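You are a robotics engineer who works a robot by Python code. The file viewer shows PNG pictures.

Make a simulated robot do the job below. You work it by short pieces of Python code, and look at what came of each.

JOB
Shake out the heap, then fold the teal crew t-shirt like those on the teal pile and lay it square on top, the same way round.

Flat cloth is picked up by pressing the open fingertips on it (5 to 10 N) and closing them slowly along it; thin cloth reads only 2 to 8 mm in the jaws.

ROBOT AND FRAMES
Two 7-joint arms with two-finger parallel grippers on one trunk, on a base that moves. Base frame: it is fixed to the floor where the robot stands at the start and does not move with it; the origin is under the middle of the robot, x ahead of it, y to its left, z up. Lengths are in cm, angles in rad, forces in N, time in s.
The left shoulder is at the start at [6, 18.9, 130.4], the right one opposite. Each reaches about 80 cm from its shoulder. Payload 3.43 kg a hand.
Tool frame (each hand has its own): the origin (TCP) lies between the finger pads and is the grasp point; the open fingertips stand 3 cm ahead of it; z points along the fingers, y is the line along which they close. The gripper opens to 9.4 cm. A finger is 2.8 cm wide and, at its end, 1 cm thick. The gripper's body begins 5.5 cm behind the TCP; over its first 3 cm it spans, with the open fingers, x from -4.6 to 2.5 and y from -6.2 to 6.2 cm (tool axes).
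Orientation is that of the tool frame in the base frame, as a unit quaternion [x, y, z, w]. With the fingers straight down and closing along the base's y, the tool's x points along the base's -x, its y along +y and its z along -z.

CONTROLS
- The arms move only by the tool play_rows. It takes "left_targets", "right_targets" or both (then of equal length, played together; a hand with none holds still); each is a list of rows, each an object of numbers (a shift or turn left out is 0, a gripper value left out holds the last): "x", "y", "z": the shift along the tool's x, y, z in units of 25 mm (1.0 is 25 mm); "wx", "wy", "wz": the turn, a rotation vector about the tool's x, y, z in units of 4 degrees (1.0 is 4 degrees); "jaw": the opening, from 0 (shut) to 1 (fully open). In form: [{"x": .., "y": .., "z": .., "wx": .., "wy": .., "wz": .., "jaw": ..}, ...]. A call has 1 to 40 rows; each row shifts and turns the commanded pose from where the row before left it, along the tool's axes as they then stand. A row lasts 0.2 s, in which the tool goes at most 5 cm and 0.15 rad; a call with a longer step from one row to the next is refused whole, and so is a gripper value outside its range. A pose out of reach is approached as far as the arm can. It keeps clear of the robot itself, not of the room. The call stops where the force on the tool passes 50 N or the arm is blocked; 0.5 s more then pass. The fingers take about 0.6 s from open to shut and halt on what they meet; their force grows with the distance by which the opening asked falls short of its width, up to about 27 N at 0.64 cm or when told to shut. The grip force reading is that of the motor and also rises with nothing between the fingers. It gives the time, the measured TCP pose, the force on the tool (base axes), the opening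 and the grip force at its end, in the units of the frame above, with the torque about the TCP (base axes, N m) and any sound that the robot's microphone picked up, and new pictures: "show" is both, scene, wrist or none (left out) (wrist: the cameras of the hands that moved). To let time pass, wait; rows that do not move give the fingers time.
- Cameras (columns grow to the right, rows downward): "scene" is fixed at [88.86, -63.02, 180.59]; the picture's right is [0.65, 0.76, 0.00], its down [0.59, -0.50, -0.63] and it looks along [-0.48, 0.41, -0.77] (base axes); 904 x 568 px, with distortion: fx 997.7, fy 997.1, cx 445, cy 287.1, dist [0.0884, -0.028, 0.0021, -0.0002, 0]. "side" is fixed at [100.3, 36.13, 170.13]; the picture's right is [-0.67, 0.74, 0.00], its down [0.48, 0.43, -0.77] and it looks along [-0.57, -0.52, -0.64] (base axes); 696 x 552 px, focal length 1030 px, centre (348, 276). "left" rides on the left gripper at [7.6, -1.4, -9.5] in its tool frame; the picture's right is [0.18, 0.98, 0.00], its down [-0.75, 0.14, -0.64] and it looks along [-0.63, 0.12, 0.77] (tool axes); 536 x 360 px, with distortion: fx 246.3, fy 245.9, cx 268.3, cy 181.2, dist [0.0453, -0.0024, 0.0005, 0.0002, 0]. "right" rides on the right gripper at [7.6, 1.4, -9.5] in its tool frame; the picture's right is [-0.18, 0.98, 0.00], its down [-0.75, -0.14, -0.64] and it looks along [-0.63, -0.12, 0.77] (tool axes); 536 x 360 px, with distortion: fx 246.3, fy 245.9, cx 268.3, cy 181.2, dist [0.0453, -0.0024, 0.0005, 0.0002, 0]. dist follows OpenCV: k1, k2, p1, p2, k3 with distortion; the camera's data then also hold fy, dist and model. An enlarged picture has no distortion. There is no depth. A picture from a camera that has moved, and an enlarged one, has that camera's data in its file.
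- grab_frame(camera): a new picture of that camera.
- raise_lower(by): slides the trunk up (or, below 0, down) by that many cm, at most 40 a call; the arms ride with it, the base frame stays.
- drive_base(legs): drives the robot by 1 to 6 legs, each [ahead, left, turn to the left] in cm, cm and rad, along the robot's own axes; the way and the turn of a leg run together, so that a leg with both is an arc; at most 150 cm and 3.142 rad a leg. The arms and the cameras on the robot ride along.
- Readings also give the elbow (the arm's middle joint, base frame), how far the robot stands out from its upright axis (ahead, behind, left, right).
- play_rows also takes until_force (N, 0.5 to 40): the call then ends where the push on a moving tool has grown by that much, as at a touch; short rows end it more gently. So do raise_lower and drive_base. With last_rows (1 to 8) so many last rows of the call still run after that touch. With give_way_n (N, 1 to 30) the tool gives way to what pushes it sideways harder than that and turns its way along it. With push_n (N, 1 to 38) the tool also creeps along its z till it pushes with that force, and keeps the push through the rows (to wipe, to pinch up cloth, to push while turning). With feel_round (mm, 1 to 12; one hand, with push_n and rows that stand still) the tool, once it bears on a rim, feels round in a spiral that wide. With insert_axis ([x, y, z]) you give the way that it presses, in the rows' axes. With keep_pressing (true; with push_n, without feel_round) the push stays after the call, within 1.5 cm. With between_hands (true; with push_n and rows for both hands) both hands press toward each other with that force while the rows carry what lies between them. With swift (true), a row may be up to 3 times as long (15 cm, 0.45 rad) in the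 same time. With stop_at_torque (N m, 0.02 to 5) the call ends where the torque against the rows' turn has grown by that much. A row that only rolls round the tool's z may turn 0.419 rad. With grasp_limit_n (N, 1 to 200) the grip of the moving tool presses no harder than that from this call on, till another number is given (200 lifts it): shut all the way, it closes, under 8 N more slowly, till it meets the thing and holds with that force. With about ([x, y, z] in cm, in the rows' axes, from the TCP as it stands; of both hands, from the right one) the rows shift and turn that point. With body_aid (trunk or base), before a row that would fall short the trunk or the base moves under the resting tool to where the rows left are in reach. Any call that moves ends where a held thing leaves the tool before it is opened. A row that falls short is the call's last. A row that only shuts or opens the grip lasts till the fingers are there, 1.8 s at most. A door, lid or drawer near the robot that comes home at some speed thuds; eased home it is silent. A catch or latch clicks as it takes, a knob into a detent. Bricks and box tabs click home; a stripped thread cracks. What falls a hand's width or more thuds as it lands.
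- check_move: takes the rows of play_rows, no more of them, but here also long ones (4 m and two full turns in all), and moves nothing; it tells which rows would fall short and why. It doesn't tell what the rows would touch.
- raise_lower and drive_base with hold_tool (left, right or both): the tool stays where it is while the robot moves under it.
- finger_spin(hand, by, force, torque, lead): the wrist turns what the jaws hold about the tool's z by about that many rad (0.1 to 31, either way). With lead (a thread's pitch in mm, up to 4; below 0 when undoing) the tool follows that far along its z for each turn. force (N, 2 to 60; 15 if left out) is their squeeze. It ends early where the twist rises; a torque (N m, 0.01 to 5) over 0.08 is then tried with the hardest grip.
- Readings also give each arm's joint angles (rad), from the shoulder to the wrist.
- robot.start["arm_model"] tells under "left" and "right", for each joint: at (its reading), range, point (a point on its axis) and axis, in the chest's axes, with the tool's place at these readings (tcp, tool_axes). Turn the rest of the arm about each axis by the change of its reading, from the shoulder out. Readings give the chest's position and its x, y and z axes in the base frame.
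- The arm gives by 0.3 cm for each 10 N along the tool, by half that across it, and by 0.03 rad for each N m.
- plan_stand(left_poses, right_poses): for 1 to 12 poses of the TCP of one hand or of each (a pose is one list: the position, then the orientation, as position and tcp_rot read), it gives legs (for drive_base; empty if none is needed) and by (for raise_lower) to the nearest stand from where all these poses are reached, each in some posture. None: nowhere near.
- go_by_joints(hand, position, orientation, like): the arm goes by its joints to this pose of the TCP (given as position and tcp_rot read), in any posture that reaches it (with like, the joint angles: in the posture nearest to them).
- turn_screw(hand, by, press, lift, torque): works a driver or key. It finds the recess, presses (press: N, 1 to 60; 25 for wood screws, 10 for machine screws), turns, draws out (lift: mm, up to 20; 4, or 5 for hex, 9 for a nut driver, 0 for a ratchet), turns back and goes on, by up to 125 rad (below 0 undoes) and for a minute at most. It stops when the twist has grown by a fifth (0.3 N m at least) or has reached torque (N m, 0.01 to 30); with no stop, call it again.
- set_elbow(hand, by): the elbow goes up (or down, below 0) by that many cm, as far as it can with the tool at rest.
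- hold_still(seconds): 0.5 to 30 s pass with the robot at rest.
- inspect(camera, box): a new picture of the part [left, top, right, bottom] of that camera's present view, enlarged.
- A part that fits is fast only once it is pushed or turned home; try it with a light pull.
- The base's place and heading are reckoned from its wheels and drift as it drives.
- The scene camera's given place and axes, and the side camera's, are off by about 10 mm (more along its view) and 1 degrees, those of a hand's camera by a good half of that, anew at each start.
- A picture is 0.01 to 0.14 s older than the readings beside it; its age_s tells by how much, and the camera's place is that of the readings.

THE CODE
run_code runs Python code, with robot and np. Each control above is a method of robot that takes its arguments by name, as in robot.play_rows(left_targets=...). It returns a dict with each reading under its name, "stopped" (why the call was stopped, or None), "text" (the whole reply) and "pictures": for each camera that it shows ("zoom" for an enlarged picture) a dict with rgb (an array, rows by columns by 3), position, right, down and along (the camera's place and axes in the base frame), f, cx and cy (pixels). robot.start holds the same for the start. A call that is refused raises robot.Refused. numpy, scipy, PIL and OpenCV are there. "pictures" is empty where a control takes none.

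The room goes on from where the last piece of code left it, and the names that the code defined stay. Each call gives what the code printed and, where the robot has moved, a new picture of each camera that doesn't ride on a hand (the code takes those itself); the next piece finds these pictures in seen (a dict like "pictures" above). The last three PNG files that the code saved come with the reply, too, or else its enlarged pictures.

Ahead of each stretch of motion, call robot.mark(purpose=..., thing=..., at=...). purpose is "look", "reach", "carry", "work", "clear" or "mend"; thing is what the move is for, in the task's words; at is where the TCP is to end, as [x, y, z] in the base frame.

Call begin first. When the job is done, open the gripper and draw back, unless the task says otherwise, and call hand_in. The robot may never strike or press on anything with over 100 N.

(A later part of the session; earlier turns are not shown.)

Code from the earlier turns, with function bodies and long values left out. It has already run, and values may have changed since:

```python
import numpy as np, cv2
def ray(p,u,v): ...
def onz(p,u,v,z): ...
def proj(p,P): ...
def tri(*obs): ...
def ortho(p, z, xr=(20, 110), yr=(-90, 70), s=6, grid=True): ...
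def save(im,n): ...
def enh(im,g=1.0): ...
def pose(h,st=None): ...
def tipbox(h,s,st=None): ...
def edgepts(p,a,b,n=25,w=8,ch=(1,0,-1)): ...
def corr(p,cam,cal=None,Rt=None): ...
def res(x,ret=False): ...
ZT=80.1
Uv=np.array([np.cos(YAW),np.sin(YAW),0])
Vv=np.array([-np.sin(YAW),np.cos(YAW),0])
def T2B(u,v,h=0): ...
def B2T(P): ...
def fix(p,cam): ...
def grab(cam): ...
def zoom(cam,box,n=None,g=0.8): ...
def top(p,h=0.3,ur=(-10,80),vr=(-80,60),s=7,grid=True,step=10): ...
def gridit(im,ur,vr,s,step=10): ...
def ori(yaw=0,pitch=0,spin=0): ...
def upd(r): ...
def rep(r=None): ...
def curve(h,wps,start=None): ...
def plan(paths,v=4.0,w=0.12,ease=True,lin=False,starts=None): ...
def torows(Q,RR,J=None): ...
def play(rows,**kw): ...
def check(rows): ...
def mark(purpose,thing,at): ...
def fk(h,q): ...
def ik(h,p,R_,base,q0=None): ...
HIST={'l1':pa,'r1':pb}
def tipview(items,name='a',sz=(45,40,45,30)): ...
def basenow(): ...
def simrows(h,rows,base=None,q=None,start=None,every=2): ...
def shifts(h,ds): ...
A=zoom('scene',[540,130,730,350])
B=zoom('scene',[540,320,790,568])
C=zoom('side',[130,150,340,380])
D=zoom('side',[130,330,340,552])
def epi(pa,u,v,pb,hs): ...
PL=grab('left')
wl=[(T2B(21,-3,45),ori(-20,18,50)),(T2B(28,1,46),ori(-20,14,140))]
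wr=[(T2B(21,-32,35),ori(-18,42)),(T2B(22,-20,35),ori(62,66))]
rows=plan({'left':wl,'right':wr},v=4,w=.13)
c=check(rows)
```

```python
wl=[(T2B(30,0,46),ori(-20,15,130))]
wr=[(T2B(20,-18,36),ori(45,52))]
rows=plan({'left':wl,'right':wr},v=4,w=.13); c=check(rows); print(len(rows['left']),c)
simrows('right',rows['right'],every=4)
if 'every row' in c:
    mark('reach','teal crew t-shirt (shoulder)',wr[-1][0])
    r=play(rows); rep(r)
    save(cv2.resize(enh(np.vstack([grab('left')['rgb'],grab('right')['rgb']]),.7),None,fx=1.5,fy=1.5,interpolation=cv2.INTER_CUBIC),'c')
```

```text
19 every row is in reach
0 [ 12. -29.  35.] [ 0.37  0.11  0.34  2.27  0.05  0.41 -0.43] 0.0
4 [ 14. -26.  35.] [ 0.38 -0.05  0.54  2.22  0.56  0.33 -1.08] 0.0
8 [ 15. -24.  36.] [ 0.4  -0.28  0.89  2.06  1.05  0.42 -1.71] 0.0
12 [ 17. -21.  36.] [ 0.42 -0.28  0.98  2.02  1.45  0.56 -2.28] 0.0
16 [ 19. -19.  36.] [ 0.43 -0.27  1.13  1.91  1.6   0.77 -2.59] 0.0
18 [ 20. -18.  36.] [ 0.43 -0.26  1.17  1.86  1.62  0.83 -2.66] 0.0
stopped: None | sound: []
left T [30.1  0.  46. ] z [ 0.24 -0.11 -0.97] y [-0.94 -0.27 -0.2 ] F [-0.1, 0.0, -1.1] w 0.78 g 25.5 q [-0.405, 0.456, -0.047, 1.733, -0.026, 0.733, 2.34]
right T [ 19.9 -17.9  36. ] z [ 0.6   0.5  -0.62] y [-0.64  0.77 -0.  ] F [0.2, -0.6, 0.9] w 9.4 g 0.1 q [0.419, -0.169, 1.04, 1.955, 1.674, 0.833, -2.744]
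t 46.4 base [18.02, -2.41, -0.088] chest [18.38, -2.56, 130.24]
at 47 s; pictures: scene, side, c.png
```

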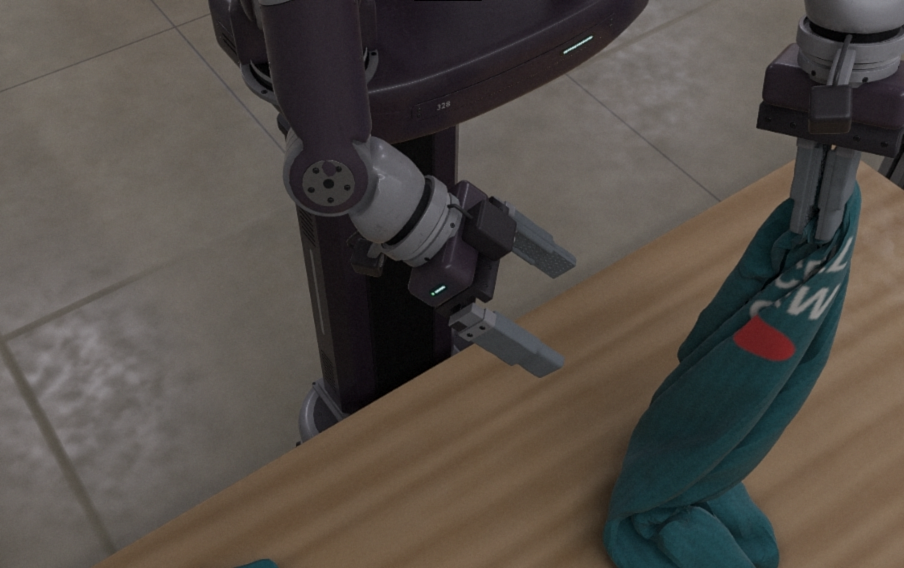

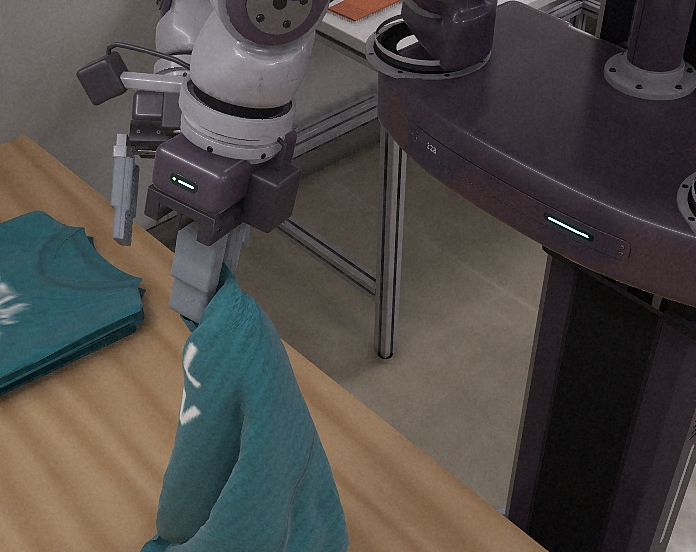

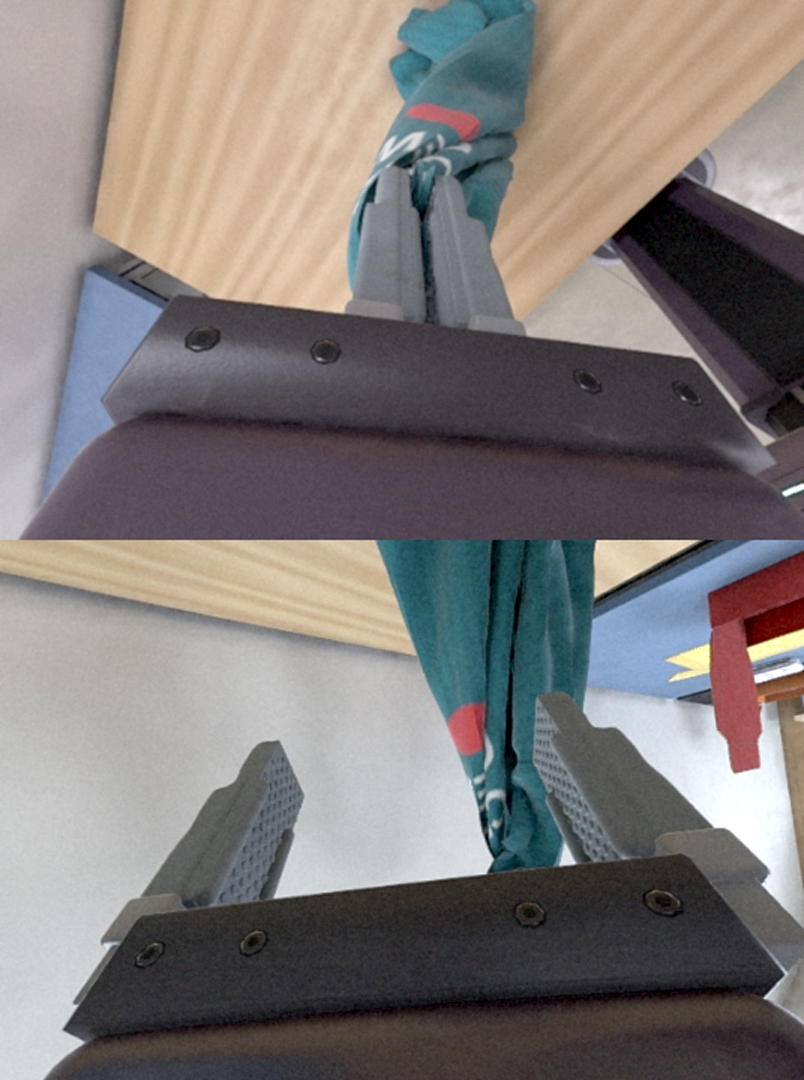

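```python
zR=zoom('right',[230,0,430,235]); A=zoom('scene',[640,170,880,420]); zL=zoom('left',[230,40,390,200])
save(cv2.resize(enh(zR['rgb'][::-1,::-1],.6),None,fx=2,fy=2,interpolation=cv2.INTER_CUBIC),'a'); save(enh(A['rgb'],.6),'b'); save(cv2.resize(enh(zL['rgb'],.7),None,fx=2,fy=2,interpolation=cv2.INTER_CUBIC),'c')
```

```text
at 47 s; pictures: a.png, b.png, c.png
```

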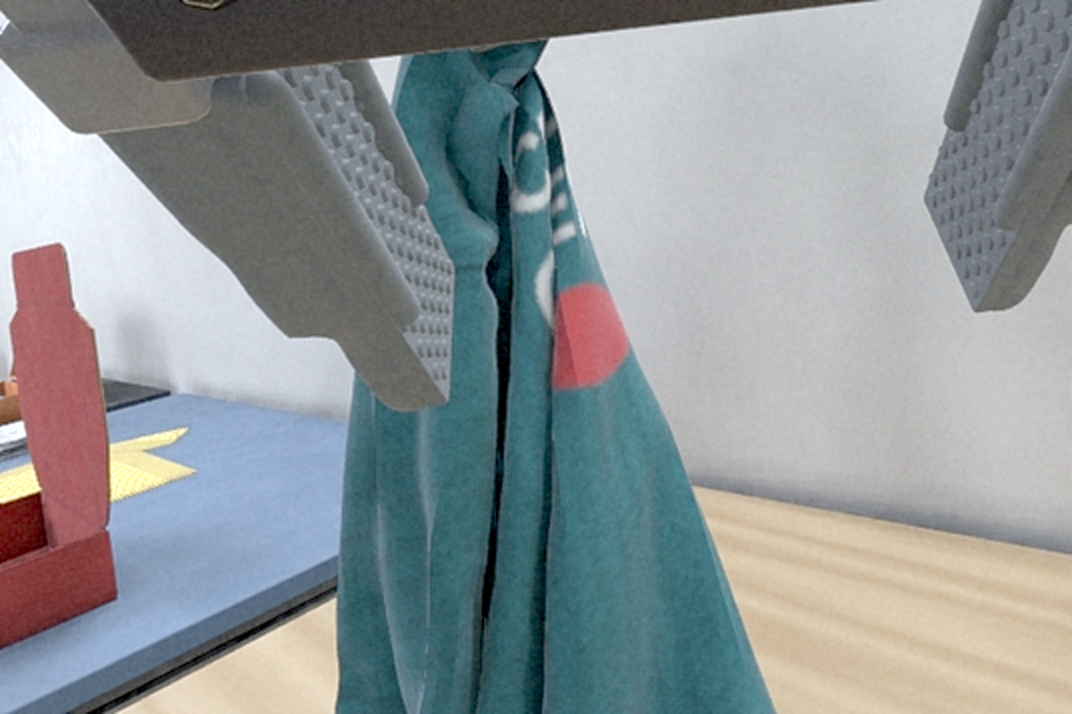

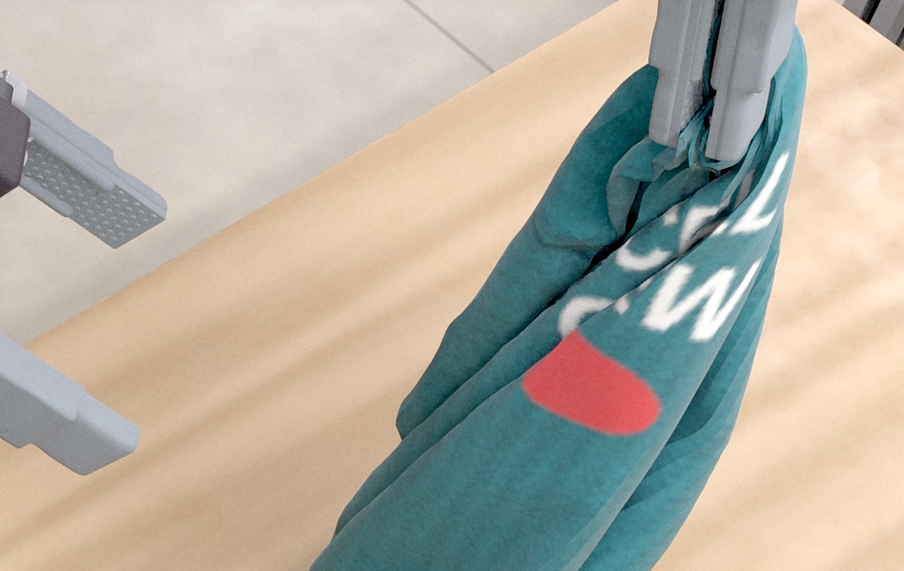

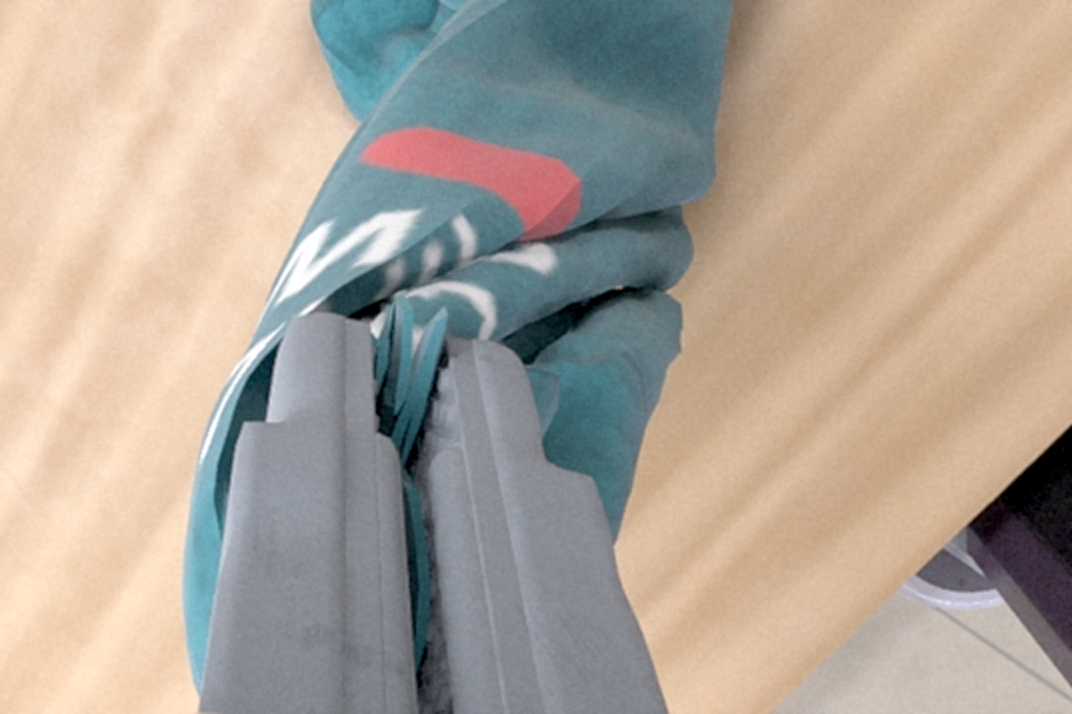

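```python
wl=[(T2B(27,-4,51),ori(-25,24,70))]
rows=plan({'left':wl},v=3,w=.13); c=check(rows); print(len(rows['left']),c)
if 'every row' in c:
    mark('work','teal crew t-shirt (turn the shoulder to the right hand)',wl[-1][0])
    r=play(rows); rep(r)
    zR=zoom('right',[230,0,530,235]); zL=zoom('left',[230,0,420,200]); A=zoom('scene',[600,40,900,380])
    save(cv2.resize(enh(zR['rgb'][::-1,::-1],.6),None,fx=2,fy=2,interpolation=cv2.INTER_CUBIC),'a'); save(enh(A['rgb'],.6),'b'); save(cv2.resize(enh(zL['rgb'],.7),None,fx=2,fy=2,interpolation=cv2.INTER_CUBIC),'c')
```

```text
11 every row is in reach
stopped: None | sound: []
left T [27.  -4.  51.1] z [ 0.34 -0.21 -0.92] y [-0.58  0.72 -0.38] F [0.4, 0.0, -1.2] w 0.78 g 25.3 q [-0.517, 0.295, -0.045, 1.822, -0.044, 0.654, 1.337]
right T [ 19.9 -17.8  36.1] z [ 0.6   0.5  -0.62] y [-0.64  0.77 -0.  ] F [0.2, -0.3, 0.9] w 9.4 g 0.1 q [0.419, -0.171, 1.037, 1.957, 1.672, 0.831, -2.738]
t 49.3 base [18.02, -2.41, -0.088] chest [18.36, -2.56, 130.24]
at 50 s; pictures: scene, side, a.png, b.png, c.png
```

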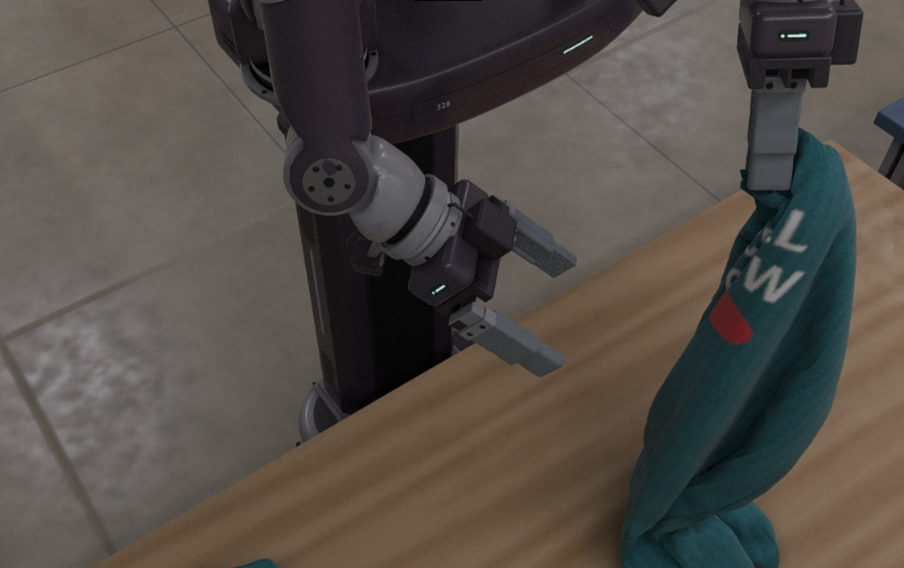

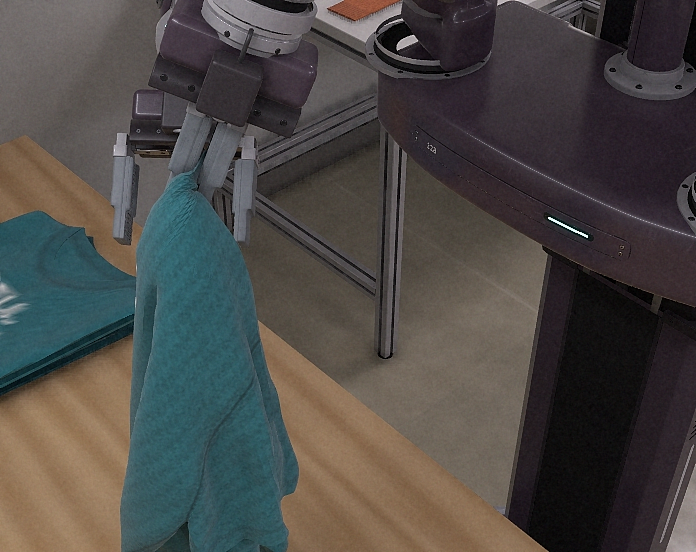

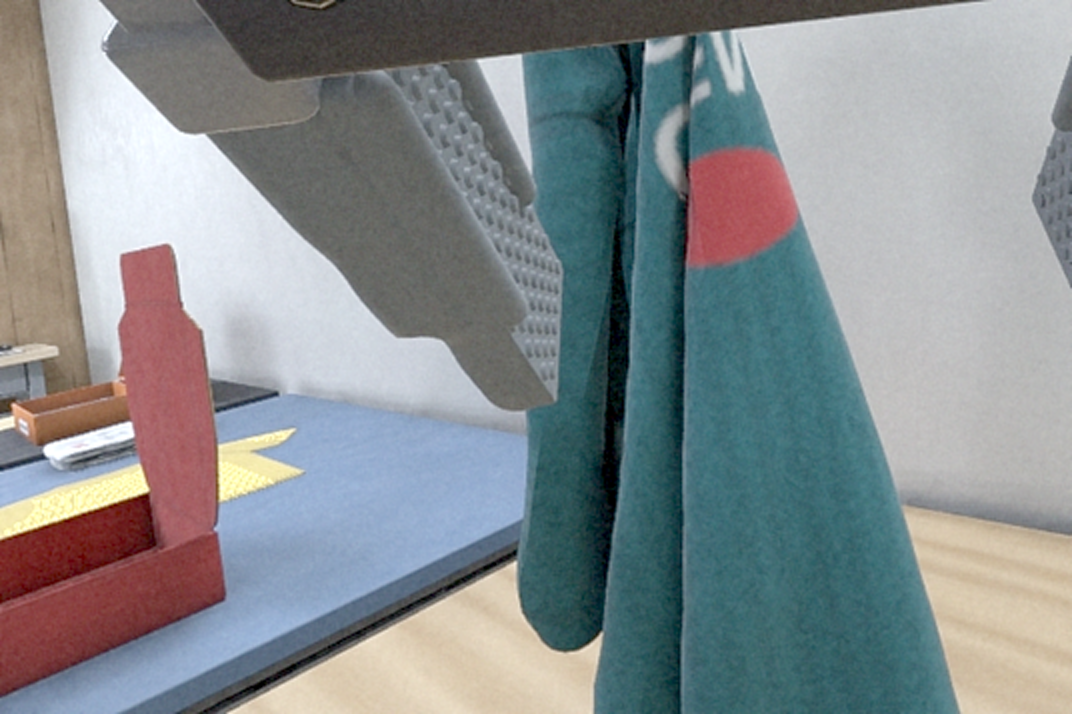

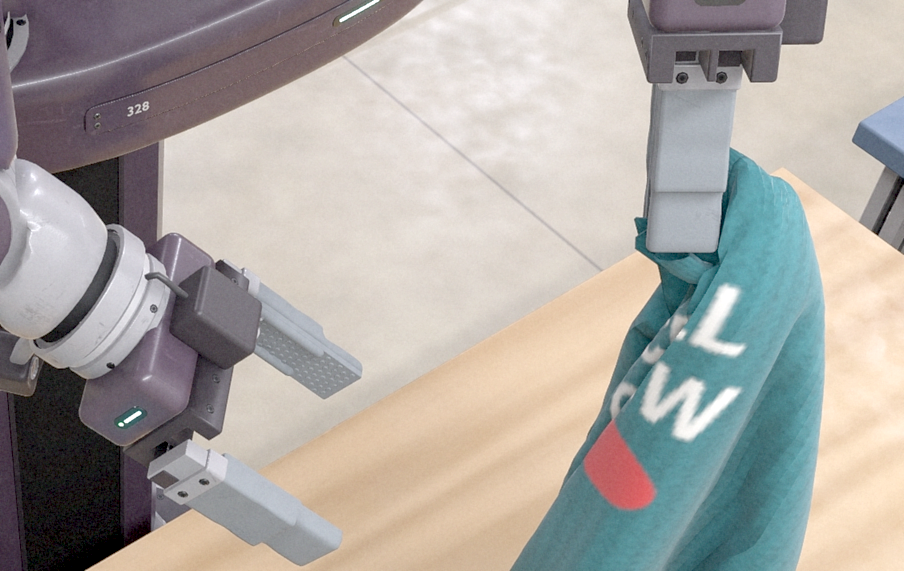

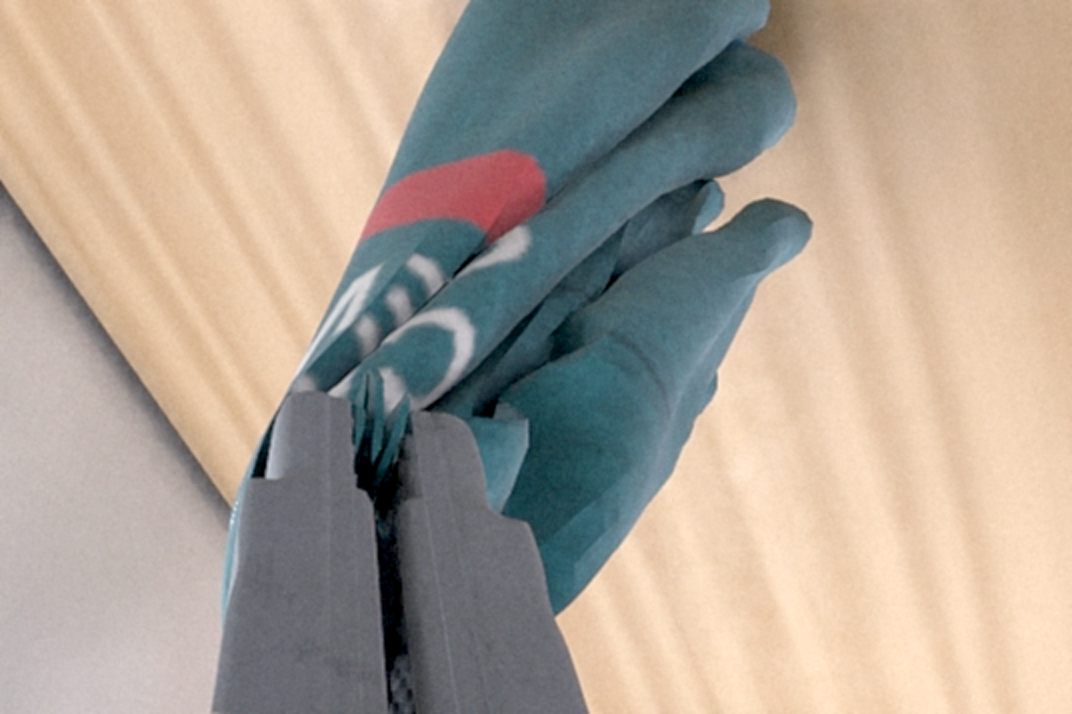

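```python
H_,W_=zR['rgb'].shape[:2]
fl=lambda u,v:(W_-1-u/2,H_-1-v/2)
sdn=grab('side')
print(tri((zR,*fl(585,117)),(zL,630/2,350/2))[1],B2T(tri((zR,*fl(585,117)),(zL,630/2,350/2))[0]))
print(tri((zR,*fl(560,648)),(zL,795/2,212/2))[1],B2T(tri((zR,*fl(560,648)),(zL,795/2,212/2))[0]))
for uv in((585,117),(560,648),(520,590),(603,590),(530,350),(610,350),(622,500),(600,700)):
    o,d=ray(zR,*fl(*uv)); print(uv,[(B2T(o+d*t).round(1).tolist(),(2*proj(zL,o+d*t)).round(0).tolist(),proj(sdn,o+d*t).round(0).tolist()) for t in(30,33,36)])
Cs=zoom('side',[170,330,340,552],'a',.7)
```

```text
[0.42, 0.42] [26.092 -2.161 39.29 ]
[0.4, 0.4] [24.698  1.655 20.274]
(585, 117) [([27.3, -1.1, 39.5], [578.0, 410.0], [227.0, 318.0]), ([29.0, 1.3, 39.9], [554.0, 522.0], [229.0, 342.0]), ([30.7, 3.8, 40.2], [534.0, 617.0], [231.0, 369.0])]
(560, 648) [([23.1, -2.1, 22.3], [793.0, 100.0], [272.0, 438.0]), ([24.4, 0.2, 21.0], [778.0, 177.0], [279.0, 473.0]), ([25.7, 2.6, 19.6], [766.0, 242.0], [286.0, 508.0])]
(520, 590) [([22.7, -0.9, 24.1], [818.0, 142.0], [284.0, 429.0]), ([23.9, 1.5, 23.0], [802.0, 221.0], [293.0, 463.0]), ([25.1, 4.0, 21.8], [789.0, 289.0], [302.0, 498.0])]
(603, 590) [([24.7, -2.4, 23.4], [738.0, 126.0], [255.0, 437.0]), ([26.1, -0.1, 22.2], [722.0, 203.0], [260.0, 472.0]), ([27.6, 2.2, 20.9], [709.0, 268.0], [265.0, 508.0])]
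(530, 350) [([24.8, 0.3, 31.4], [742.0, 290.0], [271.0, 389.0]), ([26.2, 2.9, 30.9], [724.0, 381.0], [279.0, 421.0]), ([27.6, 5.5, 30.5], [709.0, 458.0], [287.0, 455.0])]
(610, 350) [([27.0, -1.2, 30.8], [648.0, 271.0], [237.0, 398.0]), ([28.7, 1.3, 30.3], [630.0, 358.0], [240.0, 431.0]), ([30.3, 3.7, 29.8], [615.0, 431.0], [243.0, 466.0])]
(622, 500) [([26.1, -2.1, 25.8], [690.0, 176.0], [243.0, 428.0]), ([27.6, 0.2, 24.8], [674.0, 255.0], [246.0, 463.0]), ([29.2, 2.6, 23.8], [660.0, 322.0], [250.0, 499.0])]
(600, 700) [([23.6, -3.3, 20.8], [771.0, 61.0], [260.0, 445.0]), ([24.9, -1.1, 19.3], [756.0, 136.0], [266.0, 479.0]), ([26.2, 1.2, 17.8], [744.0, 199.0], [271.0, 514.0])]
at 50 s; pictures: a.png
```

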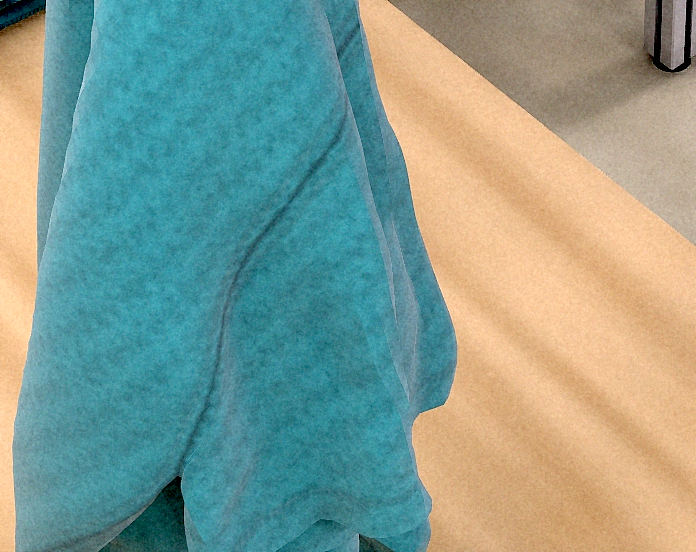

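```python
PR=grab('right');PL=grab('left');PS=grab('scene')
print(B2T(PR['position']),B2T(PL['position']))
ims=[]
for h in(24,):
    ims.append(np.hstack([gridit(enh(top(p,h,(14,38),(-14,12),18,False),.6),(14,38),(-14,12),18,2) for p in(zR,zL)]))
    ims.append(np.hstack([gridit(enh(top(p,h,(14,38),(-14,12),18,False),.6),(14,38),(-14,12),18,2) for p in(Cs,PS)]))
save(np.vstack(ims),'a')
```

```text
[ 10.445 -25.676  35.896] [19.386 -8.554 59.427]
at 50 s; pictures: a.png
```

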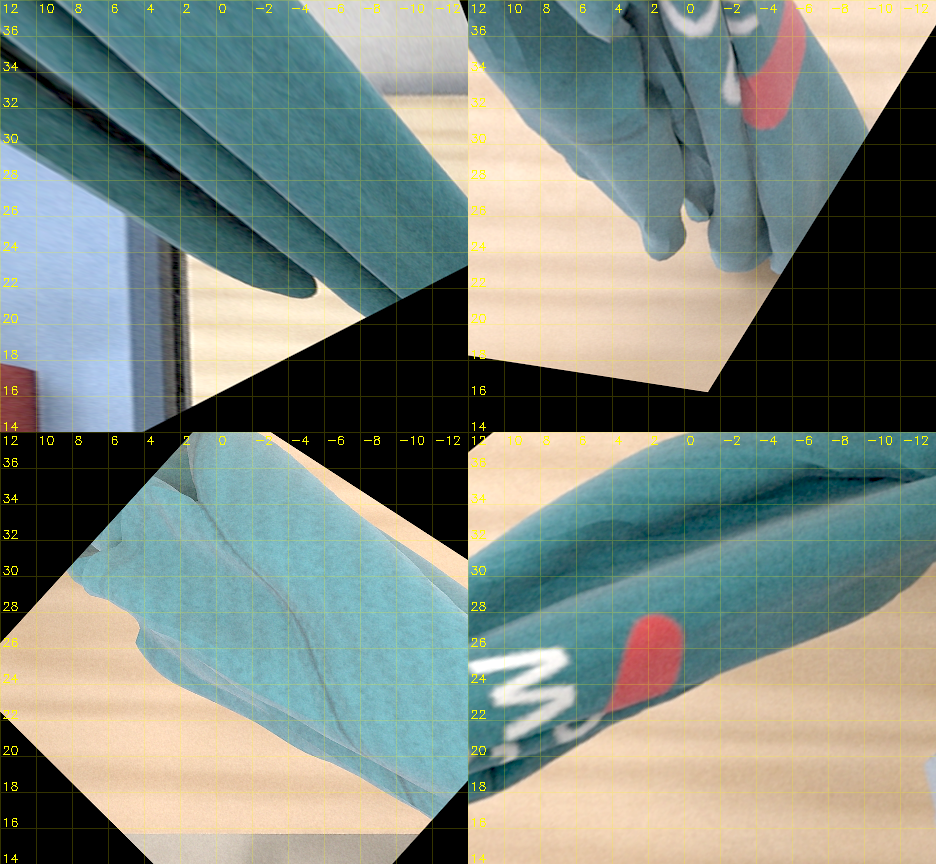

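```python
def tcp_from_tip(tip,R_): return tip-3*R_.apply([0,0,1])
for yaw,pit in((25,45),(35,45),(35,52),(42,50),(48,52)):
    Rg=ori(yaw,pit); a=np.radians(yaw); dirn=np.cos(a)*Uv+np.sin(a)*Vv
    g=tcp_from_tip(T2B(26.6,3.4,23.8),Rg)
    rows=plan({'right':[(g-7*dirn+[0,0,1],Rg,.5),(g,Rg,.5)]},v=3)
    print(yaw,pit,len(rows['right']),check(rows)); simrows('right',rows['right'],every=6)
```

```text
25 45 11 right hand would fall short: row 6, 7, 8 (row 6: joint 2, 7 at its end (1 is at the shoulder); short by 2.5 cm and 0.052 rad; another posture of the arm reaches the last pose; with body_aid the robot looks for a place from which the rows are in reach)
0 [ 20. -17.  35.] [ 0.37 -0.19  1.08  1.96  1.76  0.81 -2.77] 0.0
6 [18. -1. 27.] [-0.41 -0.28  1.53  1.63  2.83  0.52 -2.91] 2.45
10 [25.  3. 26.] [-0.48 -0.12  1.63  1.14  2.83  0.27 -2.81] 2.48
35 45 11 right hand would fall short: row 8 (row 8: joint 2, 5, 7 at its end (1 is at the shoulder); short by 0.4 cm and 0.017 rad; another posture of the arm reaches the last pose; with body_aid the robot looks for a place from which the rows are in reach)
0 [ 20. -17.  35.] [ 0.38 -0.18  1.08  1.95  1.74  0.81 -2.77] 0.0
6 [19. -3. 27.] [-0.36 -0.28  1.55  1.62  2.74  0.55 -2.97] 0.44
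10 [25.  2. 26.] [-0.47 -0.11  1.63  1.17  2.83  0.34 -2.94] 0.14
35 52 11 right hand would fall short: row 7 (row 7: joint 2, 7 at its end (1 is at the shoulder); short by 2.1 cm and 0.035 rad; another posture of the arm reaches the last pose; with body_aid the robot looks for a place from which the rows are in reach)
0 [ 20. -17.  35.] [ 0.38 -0.18  1.08  1.95  1.74  0.82 -2.78] 0.0
6 [19. -3. 27.] [-0.32 -0.28  1.63  1.59  2.71  0.71 -2.97] 1.04
10 [25.  2. 26.] [-0.44 -0.06  1.63  1.22  2.83  0.56 -2.97] 0.69
42 50 10 every row is in reach
0 [ 20. -17.  35.] [ 0.38 -0.17  1.08  1.95  1.74  0.82 -2.78] 0.0
6 [20. -2. 27.] [-0.3  -0.25  1.63  1.52  2.59  0.66 -2.97] 0.08
9 [25.  2. 26.] [-0.4  -0.01  1.55  1.26  2.64  0.55 -2.93] 0.0
48 52 10 every row is in reach
0 [ 20. -17.  35.] [ 0.39 -0.16  1.08  1.94  1.72  0.83 -2.78] 0.0
6 [20. -3. 26.] [-0.2  -0.11  1.53  1.53  2.39  0.76 -2.97] 0.0
9 [25.  2. 26.] [-0.33  0.08  1.46  1.3   2.46  0.66 -2.9 ] 0.0
at 50 s; pictures: scene, side
```

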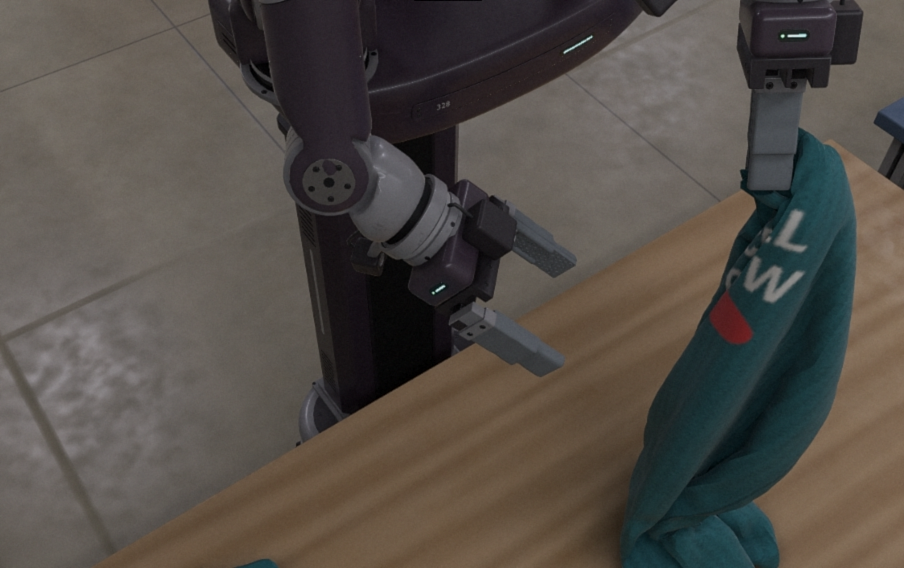

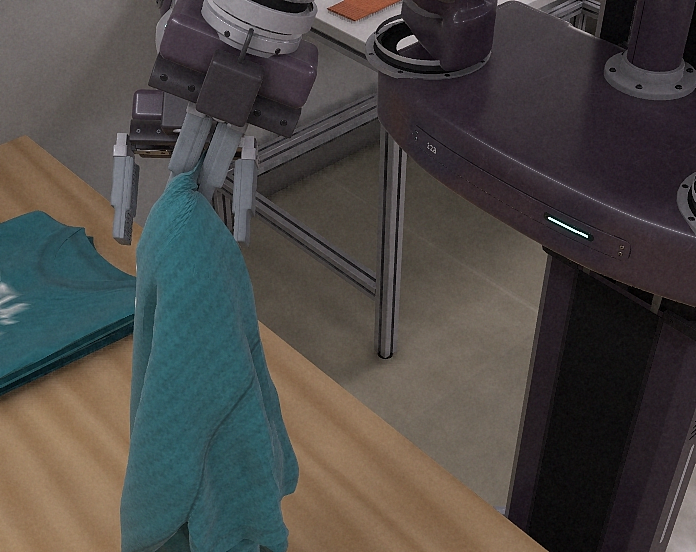

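```python
Rg=ori(42,50)
g0=tcp_from_tip(T2B(19.5,0.8,24.2),Rg)
rows=plan({'right':[(g0,Rg,.52)]},v=3); c=check(rows); print(c)
if 'every row' in c:
    mark('reach','teal crew t-shirt (sleeve)',T2B(25,2,26))
    r=play(rows); rep(r)
    zR2=zoom('right',[150,20,400,235]); zL2=zoom('left',[250,20,450,180])
    save(cv2.resize(enh(zR2['rgb'][::-1,::-1],.6),None,fx=2,fy=2,interpolation=cv2.INTER_CUBIC),'a'); save(cv2.resize(enh(zL2['rgb'],.7),None,fx=2,fy=2,interpolation=cv2.INTER_CUBIC),'c')
    save(np.hstack([gridit(enh(top(p,24,(14,38),(-14,12),18,False),.6),(14,38),(-14,12),18,2) for p in(zR2,zL2)]),'b')
```

```text
every row is in reach
stopped: None | sound: []
left T [27.1 -3.9 51. ] z [ 0.35 -0.21 -0.91] y [-0.57  0.72 -0.38] F [0.2, 0.0, -1.4] w 0.78 g 24.8 q [-0.517, 0.305, -0.07, 1.834, -0.051, 0.656, 1.34]
right T [17.9 -0.7 26.2] z [ 0.61  0.46 -0.65] y [-0.6   0.8   0.01] F [0.2, -0.5, 1.0] w 4.88 g 0.0 q [-0.412, -0.29, 1.646, 1.562, 2.728, 0.661, -3.016]
t 52.4 base [18.02, -2.41, -0.088] chest [18.32, -2.51, 130.02]
at 53 s; pictures: scene, side, a.png, c.png, b.png
```

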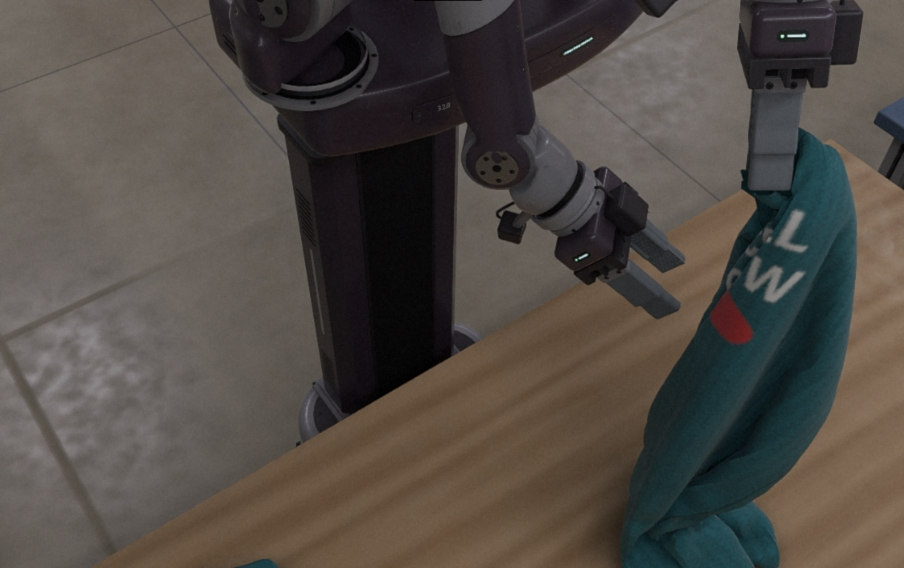

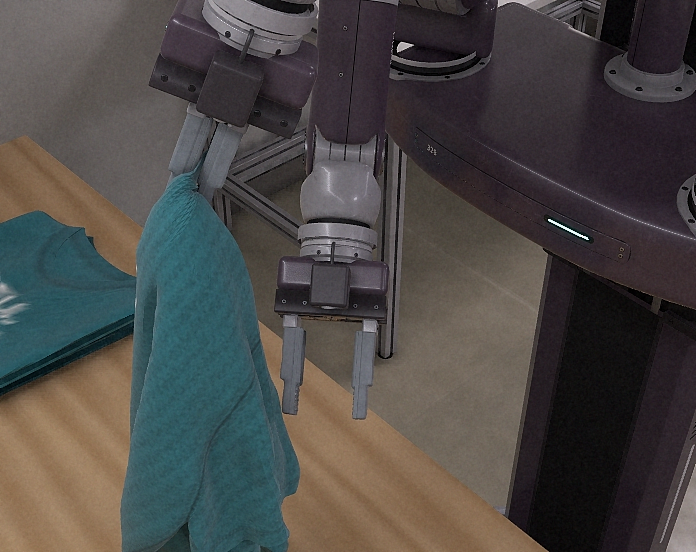

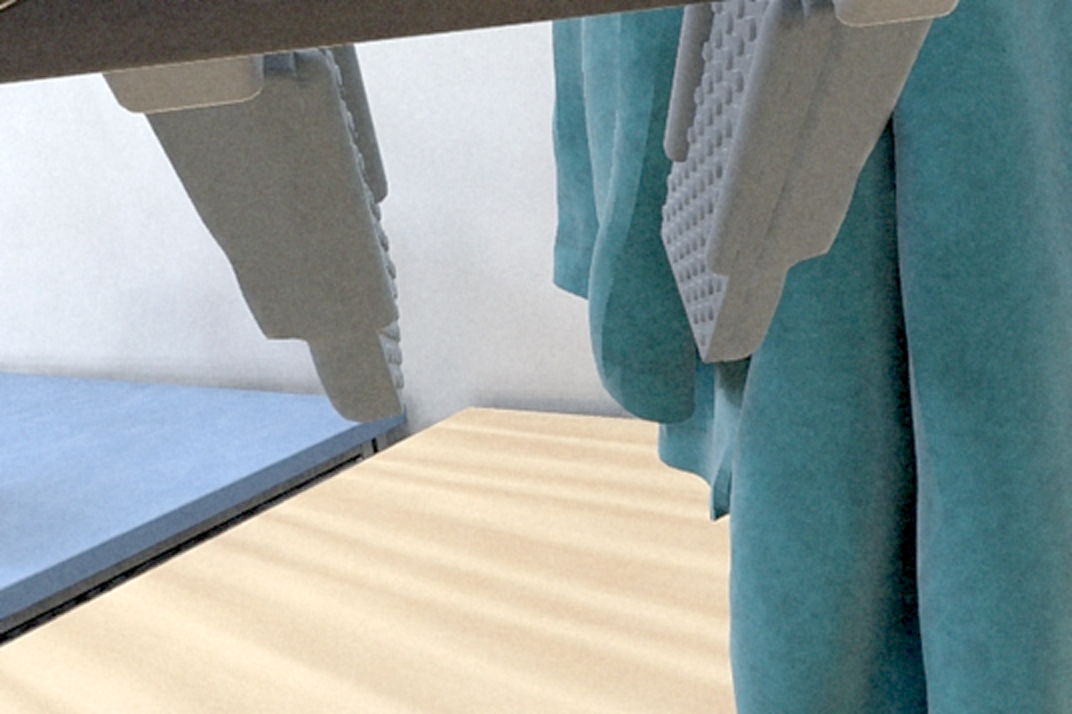

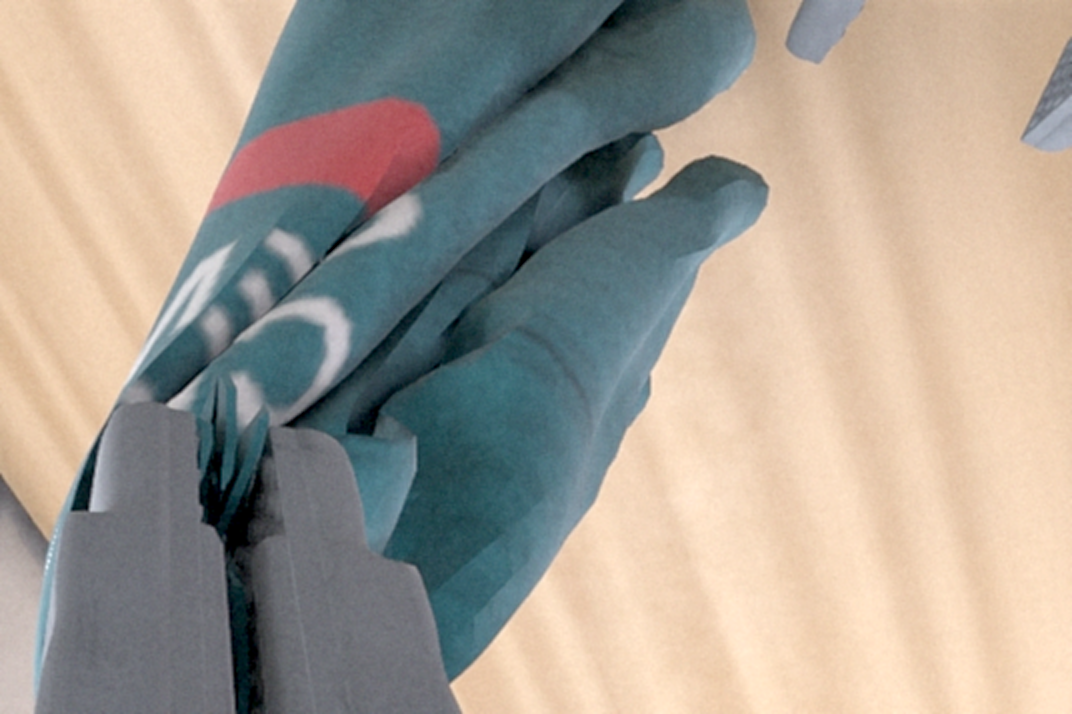

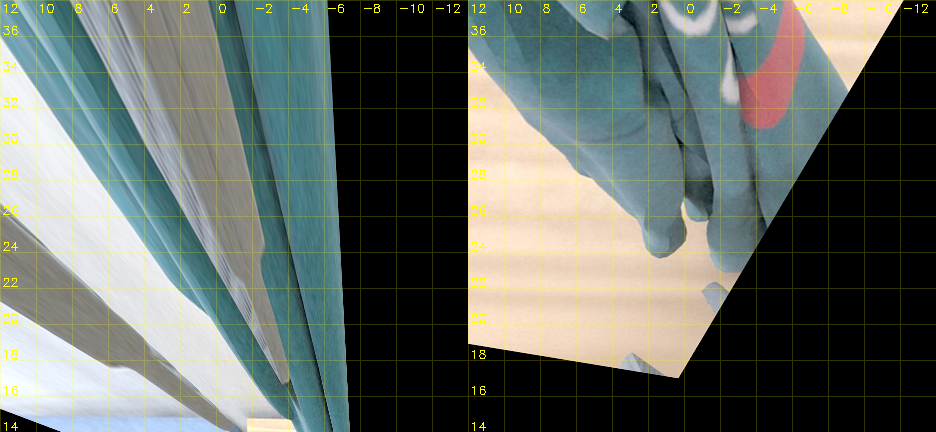

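```python
g1=tcp_from_tip(T2B(22.8,2.5,24.0),Rg); g2=tcp_from_tip(T2B(26.4,4.6,23.8),Rg)
rows=plan({'right':[(g1,Rg),(g2,Rg)]},v=1.6); c=check(rows); print(c)
if 'every row' in c:
    mark('reach','teal crew t-shirt (sleeve)',g2)
    r=play(rows); rep(r)
    zR2=zoom('right',[150,20,400,235]); zL2=zoom('left',[250,20,450,180])
    save(cv2.resize(enh(zR2['rgb'][::-1,::-1],.6),None,fx=2,fy=2,interpolation=cv2.INTER_CUBIC),'a'); save(cv2.resize(enh(zL2['rgb'],.7),None,fx=2,fy=2,interpolation=cv2.INTER_CUBIC),'c')
```

```text
every row is in reach
stopped: None | sound: []
left T [27.  -3.9 51. ] z [ 0.35 -0.21 -0.91] y [-0.57  0.72 -0.38] F [0.2, -0.2, -1.2] w 0.78 g 25.2 q [-0.518, 0.307, -0.066, 1.84, -0.052, 0.646, 1.342]
right T [24.5  3.  25.7] z [ 0.63  0.45 -0.64] y [-0.59  0.8  -0.01] F [0.2, -0.5, 0.8] w 4.88 g 0.1 q [-0.45, 0.031, 1.496, 1.293, 2.759, 0.578, -3.005]
t 54.4 base [18.02, -2.41, -0.088] chest [18.35, -2.46, 130.34]
at 55 s; pictures: scene, side, a.png, c.png
```

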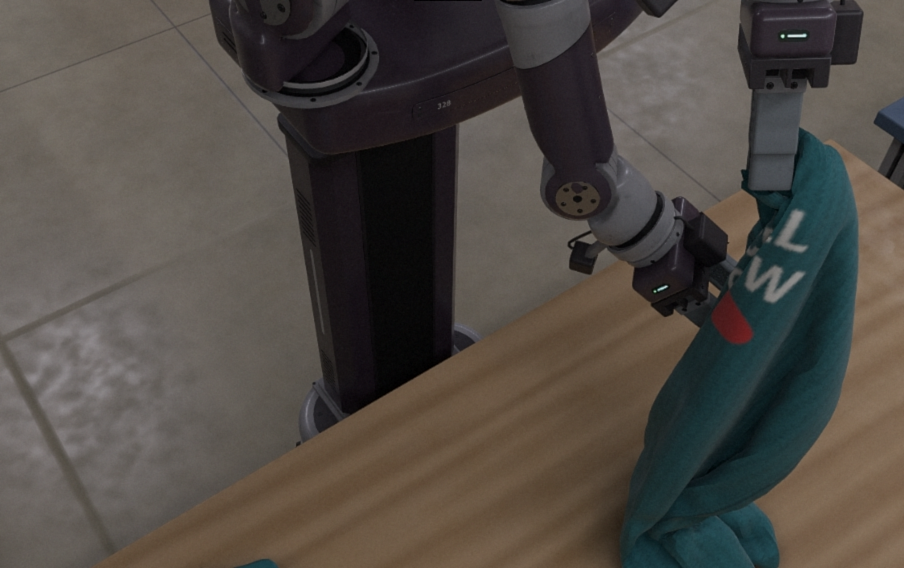

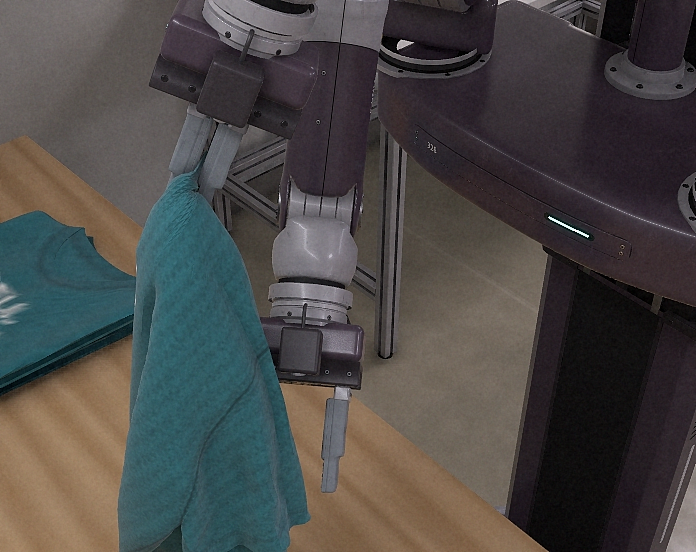

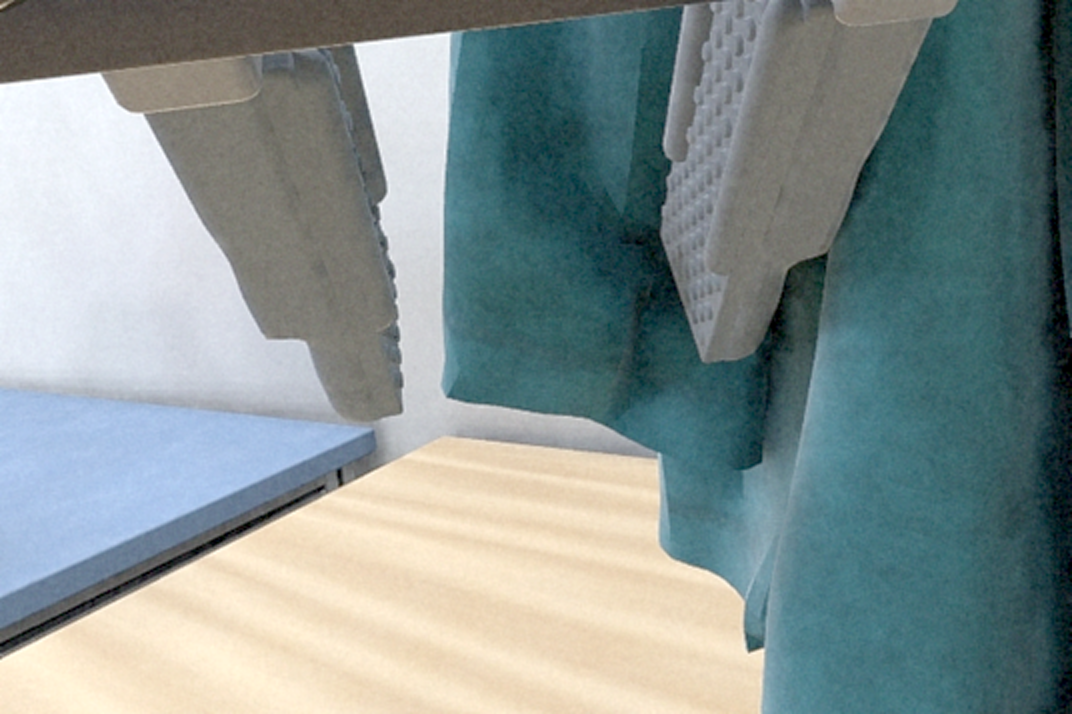

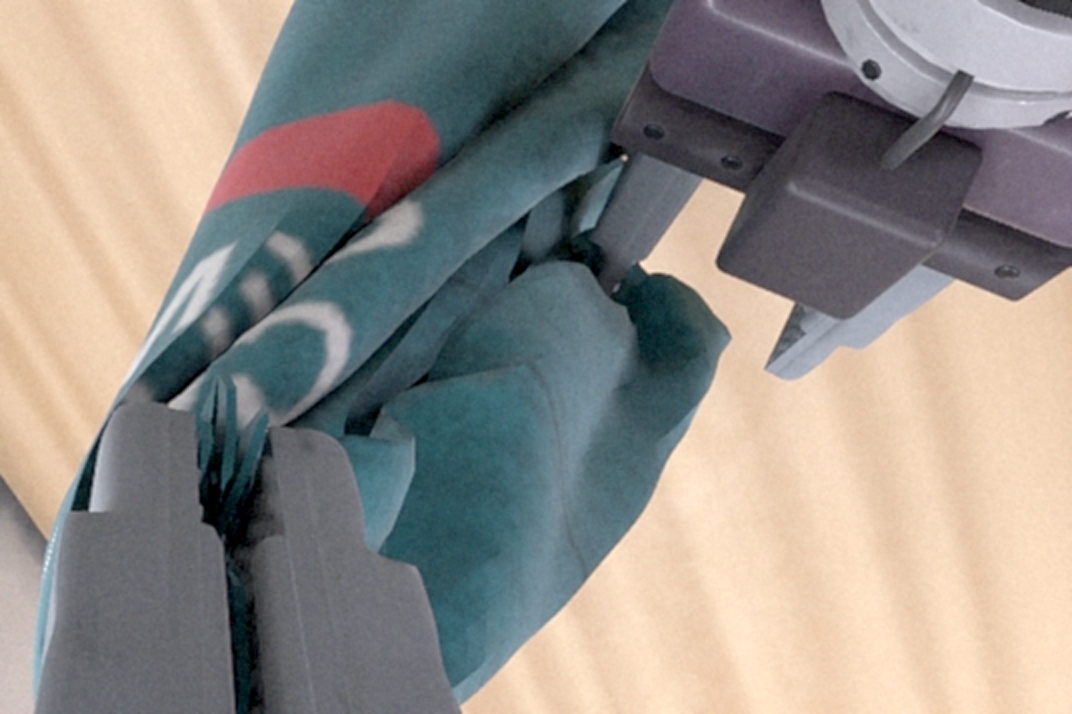

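```python
pL,RL=pose('left')
g0=tcp_from_tip(T2B(20.5,1.8,24.0),ori(46,50))
rows=plan({'right':[(g0,ori(46,50),.65)],'left':[(pL+5*Vv+1*Uv,RL)]},v=1.6); c=check(rows); print(c)
def look2(boxR=[150,20,400,235],boxL=[250,20,450,180]):
    global zR2,zL2
    zR2=zoom('right',boxR); zL2=zoom('left',boxL)
    save(cv2.resize(enh(zR2['rgb'][::-1,::-1],.6),None,fx=2,fy=2,interpolation=cv2.INTER_CUBIC),'a'); save(cv2.resize(enh(zL2['rgb'],.7),None,fx=2,fy=2,interpolation=cv2.INTER_CUBIC),'c')
if 'every row' in c:
    mark('mend','teal crew t-shirt (sleeve)',g0)
    r=play(rows); rep(r); look2(boxL=[250,0,470,170])
```

```text
every row is in reach
stopped: None | sound: []
left T [28.  1. 51.] z [ 0.35 -0.21 -0.91] y [-0.57  0.72 -0.38] F [0.0, -0.1, -1.3] w 0.78 g 25.5 q [-0.386, 0.264, -0.052, 1.887, 0.037, 0.627, 1.15]
right T [19.   0.1 26. ] z [ 0.58  0.5  -0.64] y [-0.65  0.76  0.  ] F [0.1, -0.4, 0.6] w 6.04 g 0.0 q [-0.387, -0.154, 1.567, 1.527, 2.635, 0.693, -3.014]
t 57.4 base [18.02, -2.41, -0.088] chest [18.35, -2.45, 130.34]
at 58 s; pictures: scene, side, a.png, c.png
```

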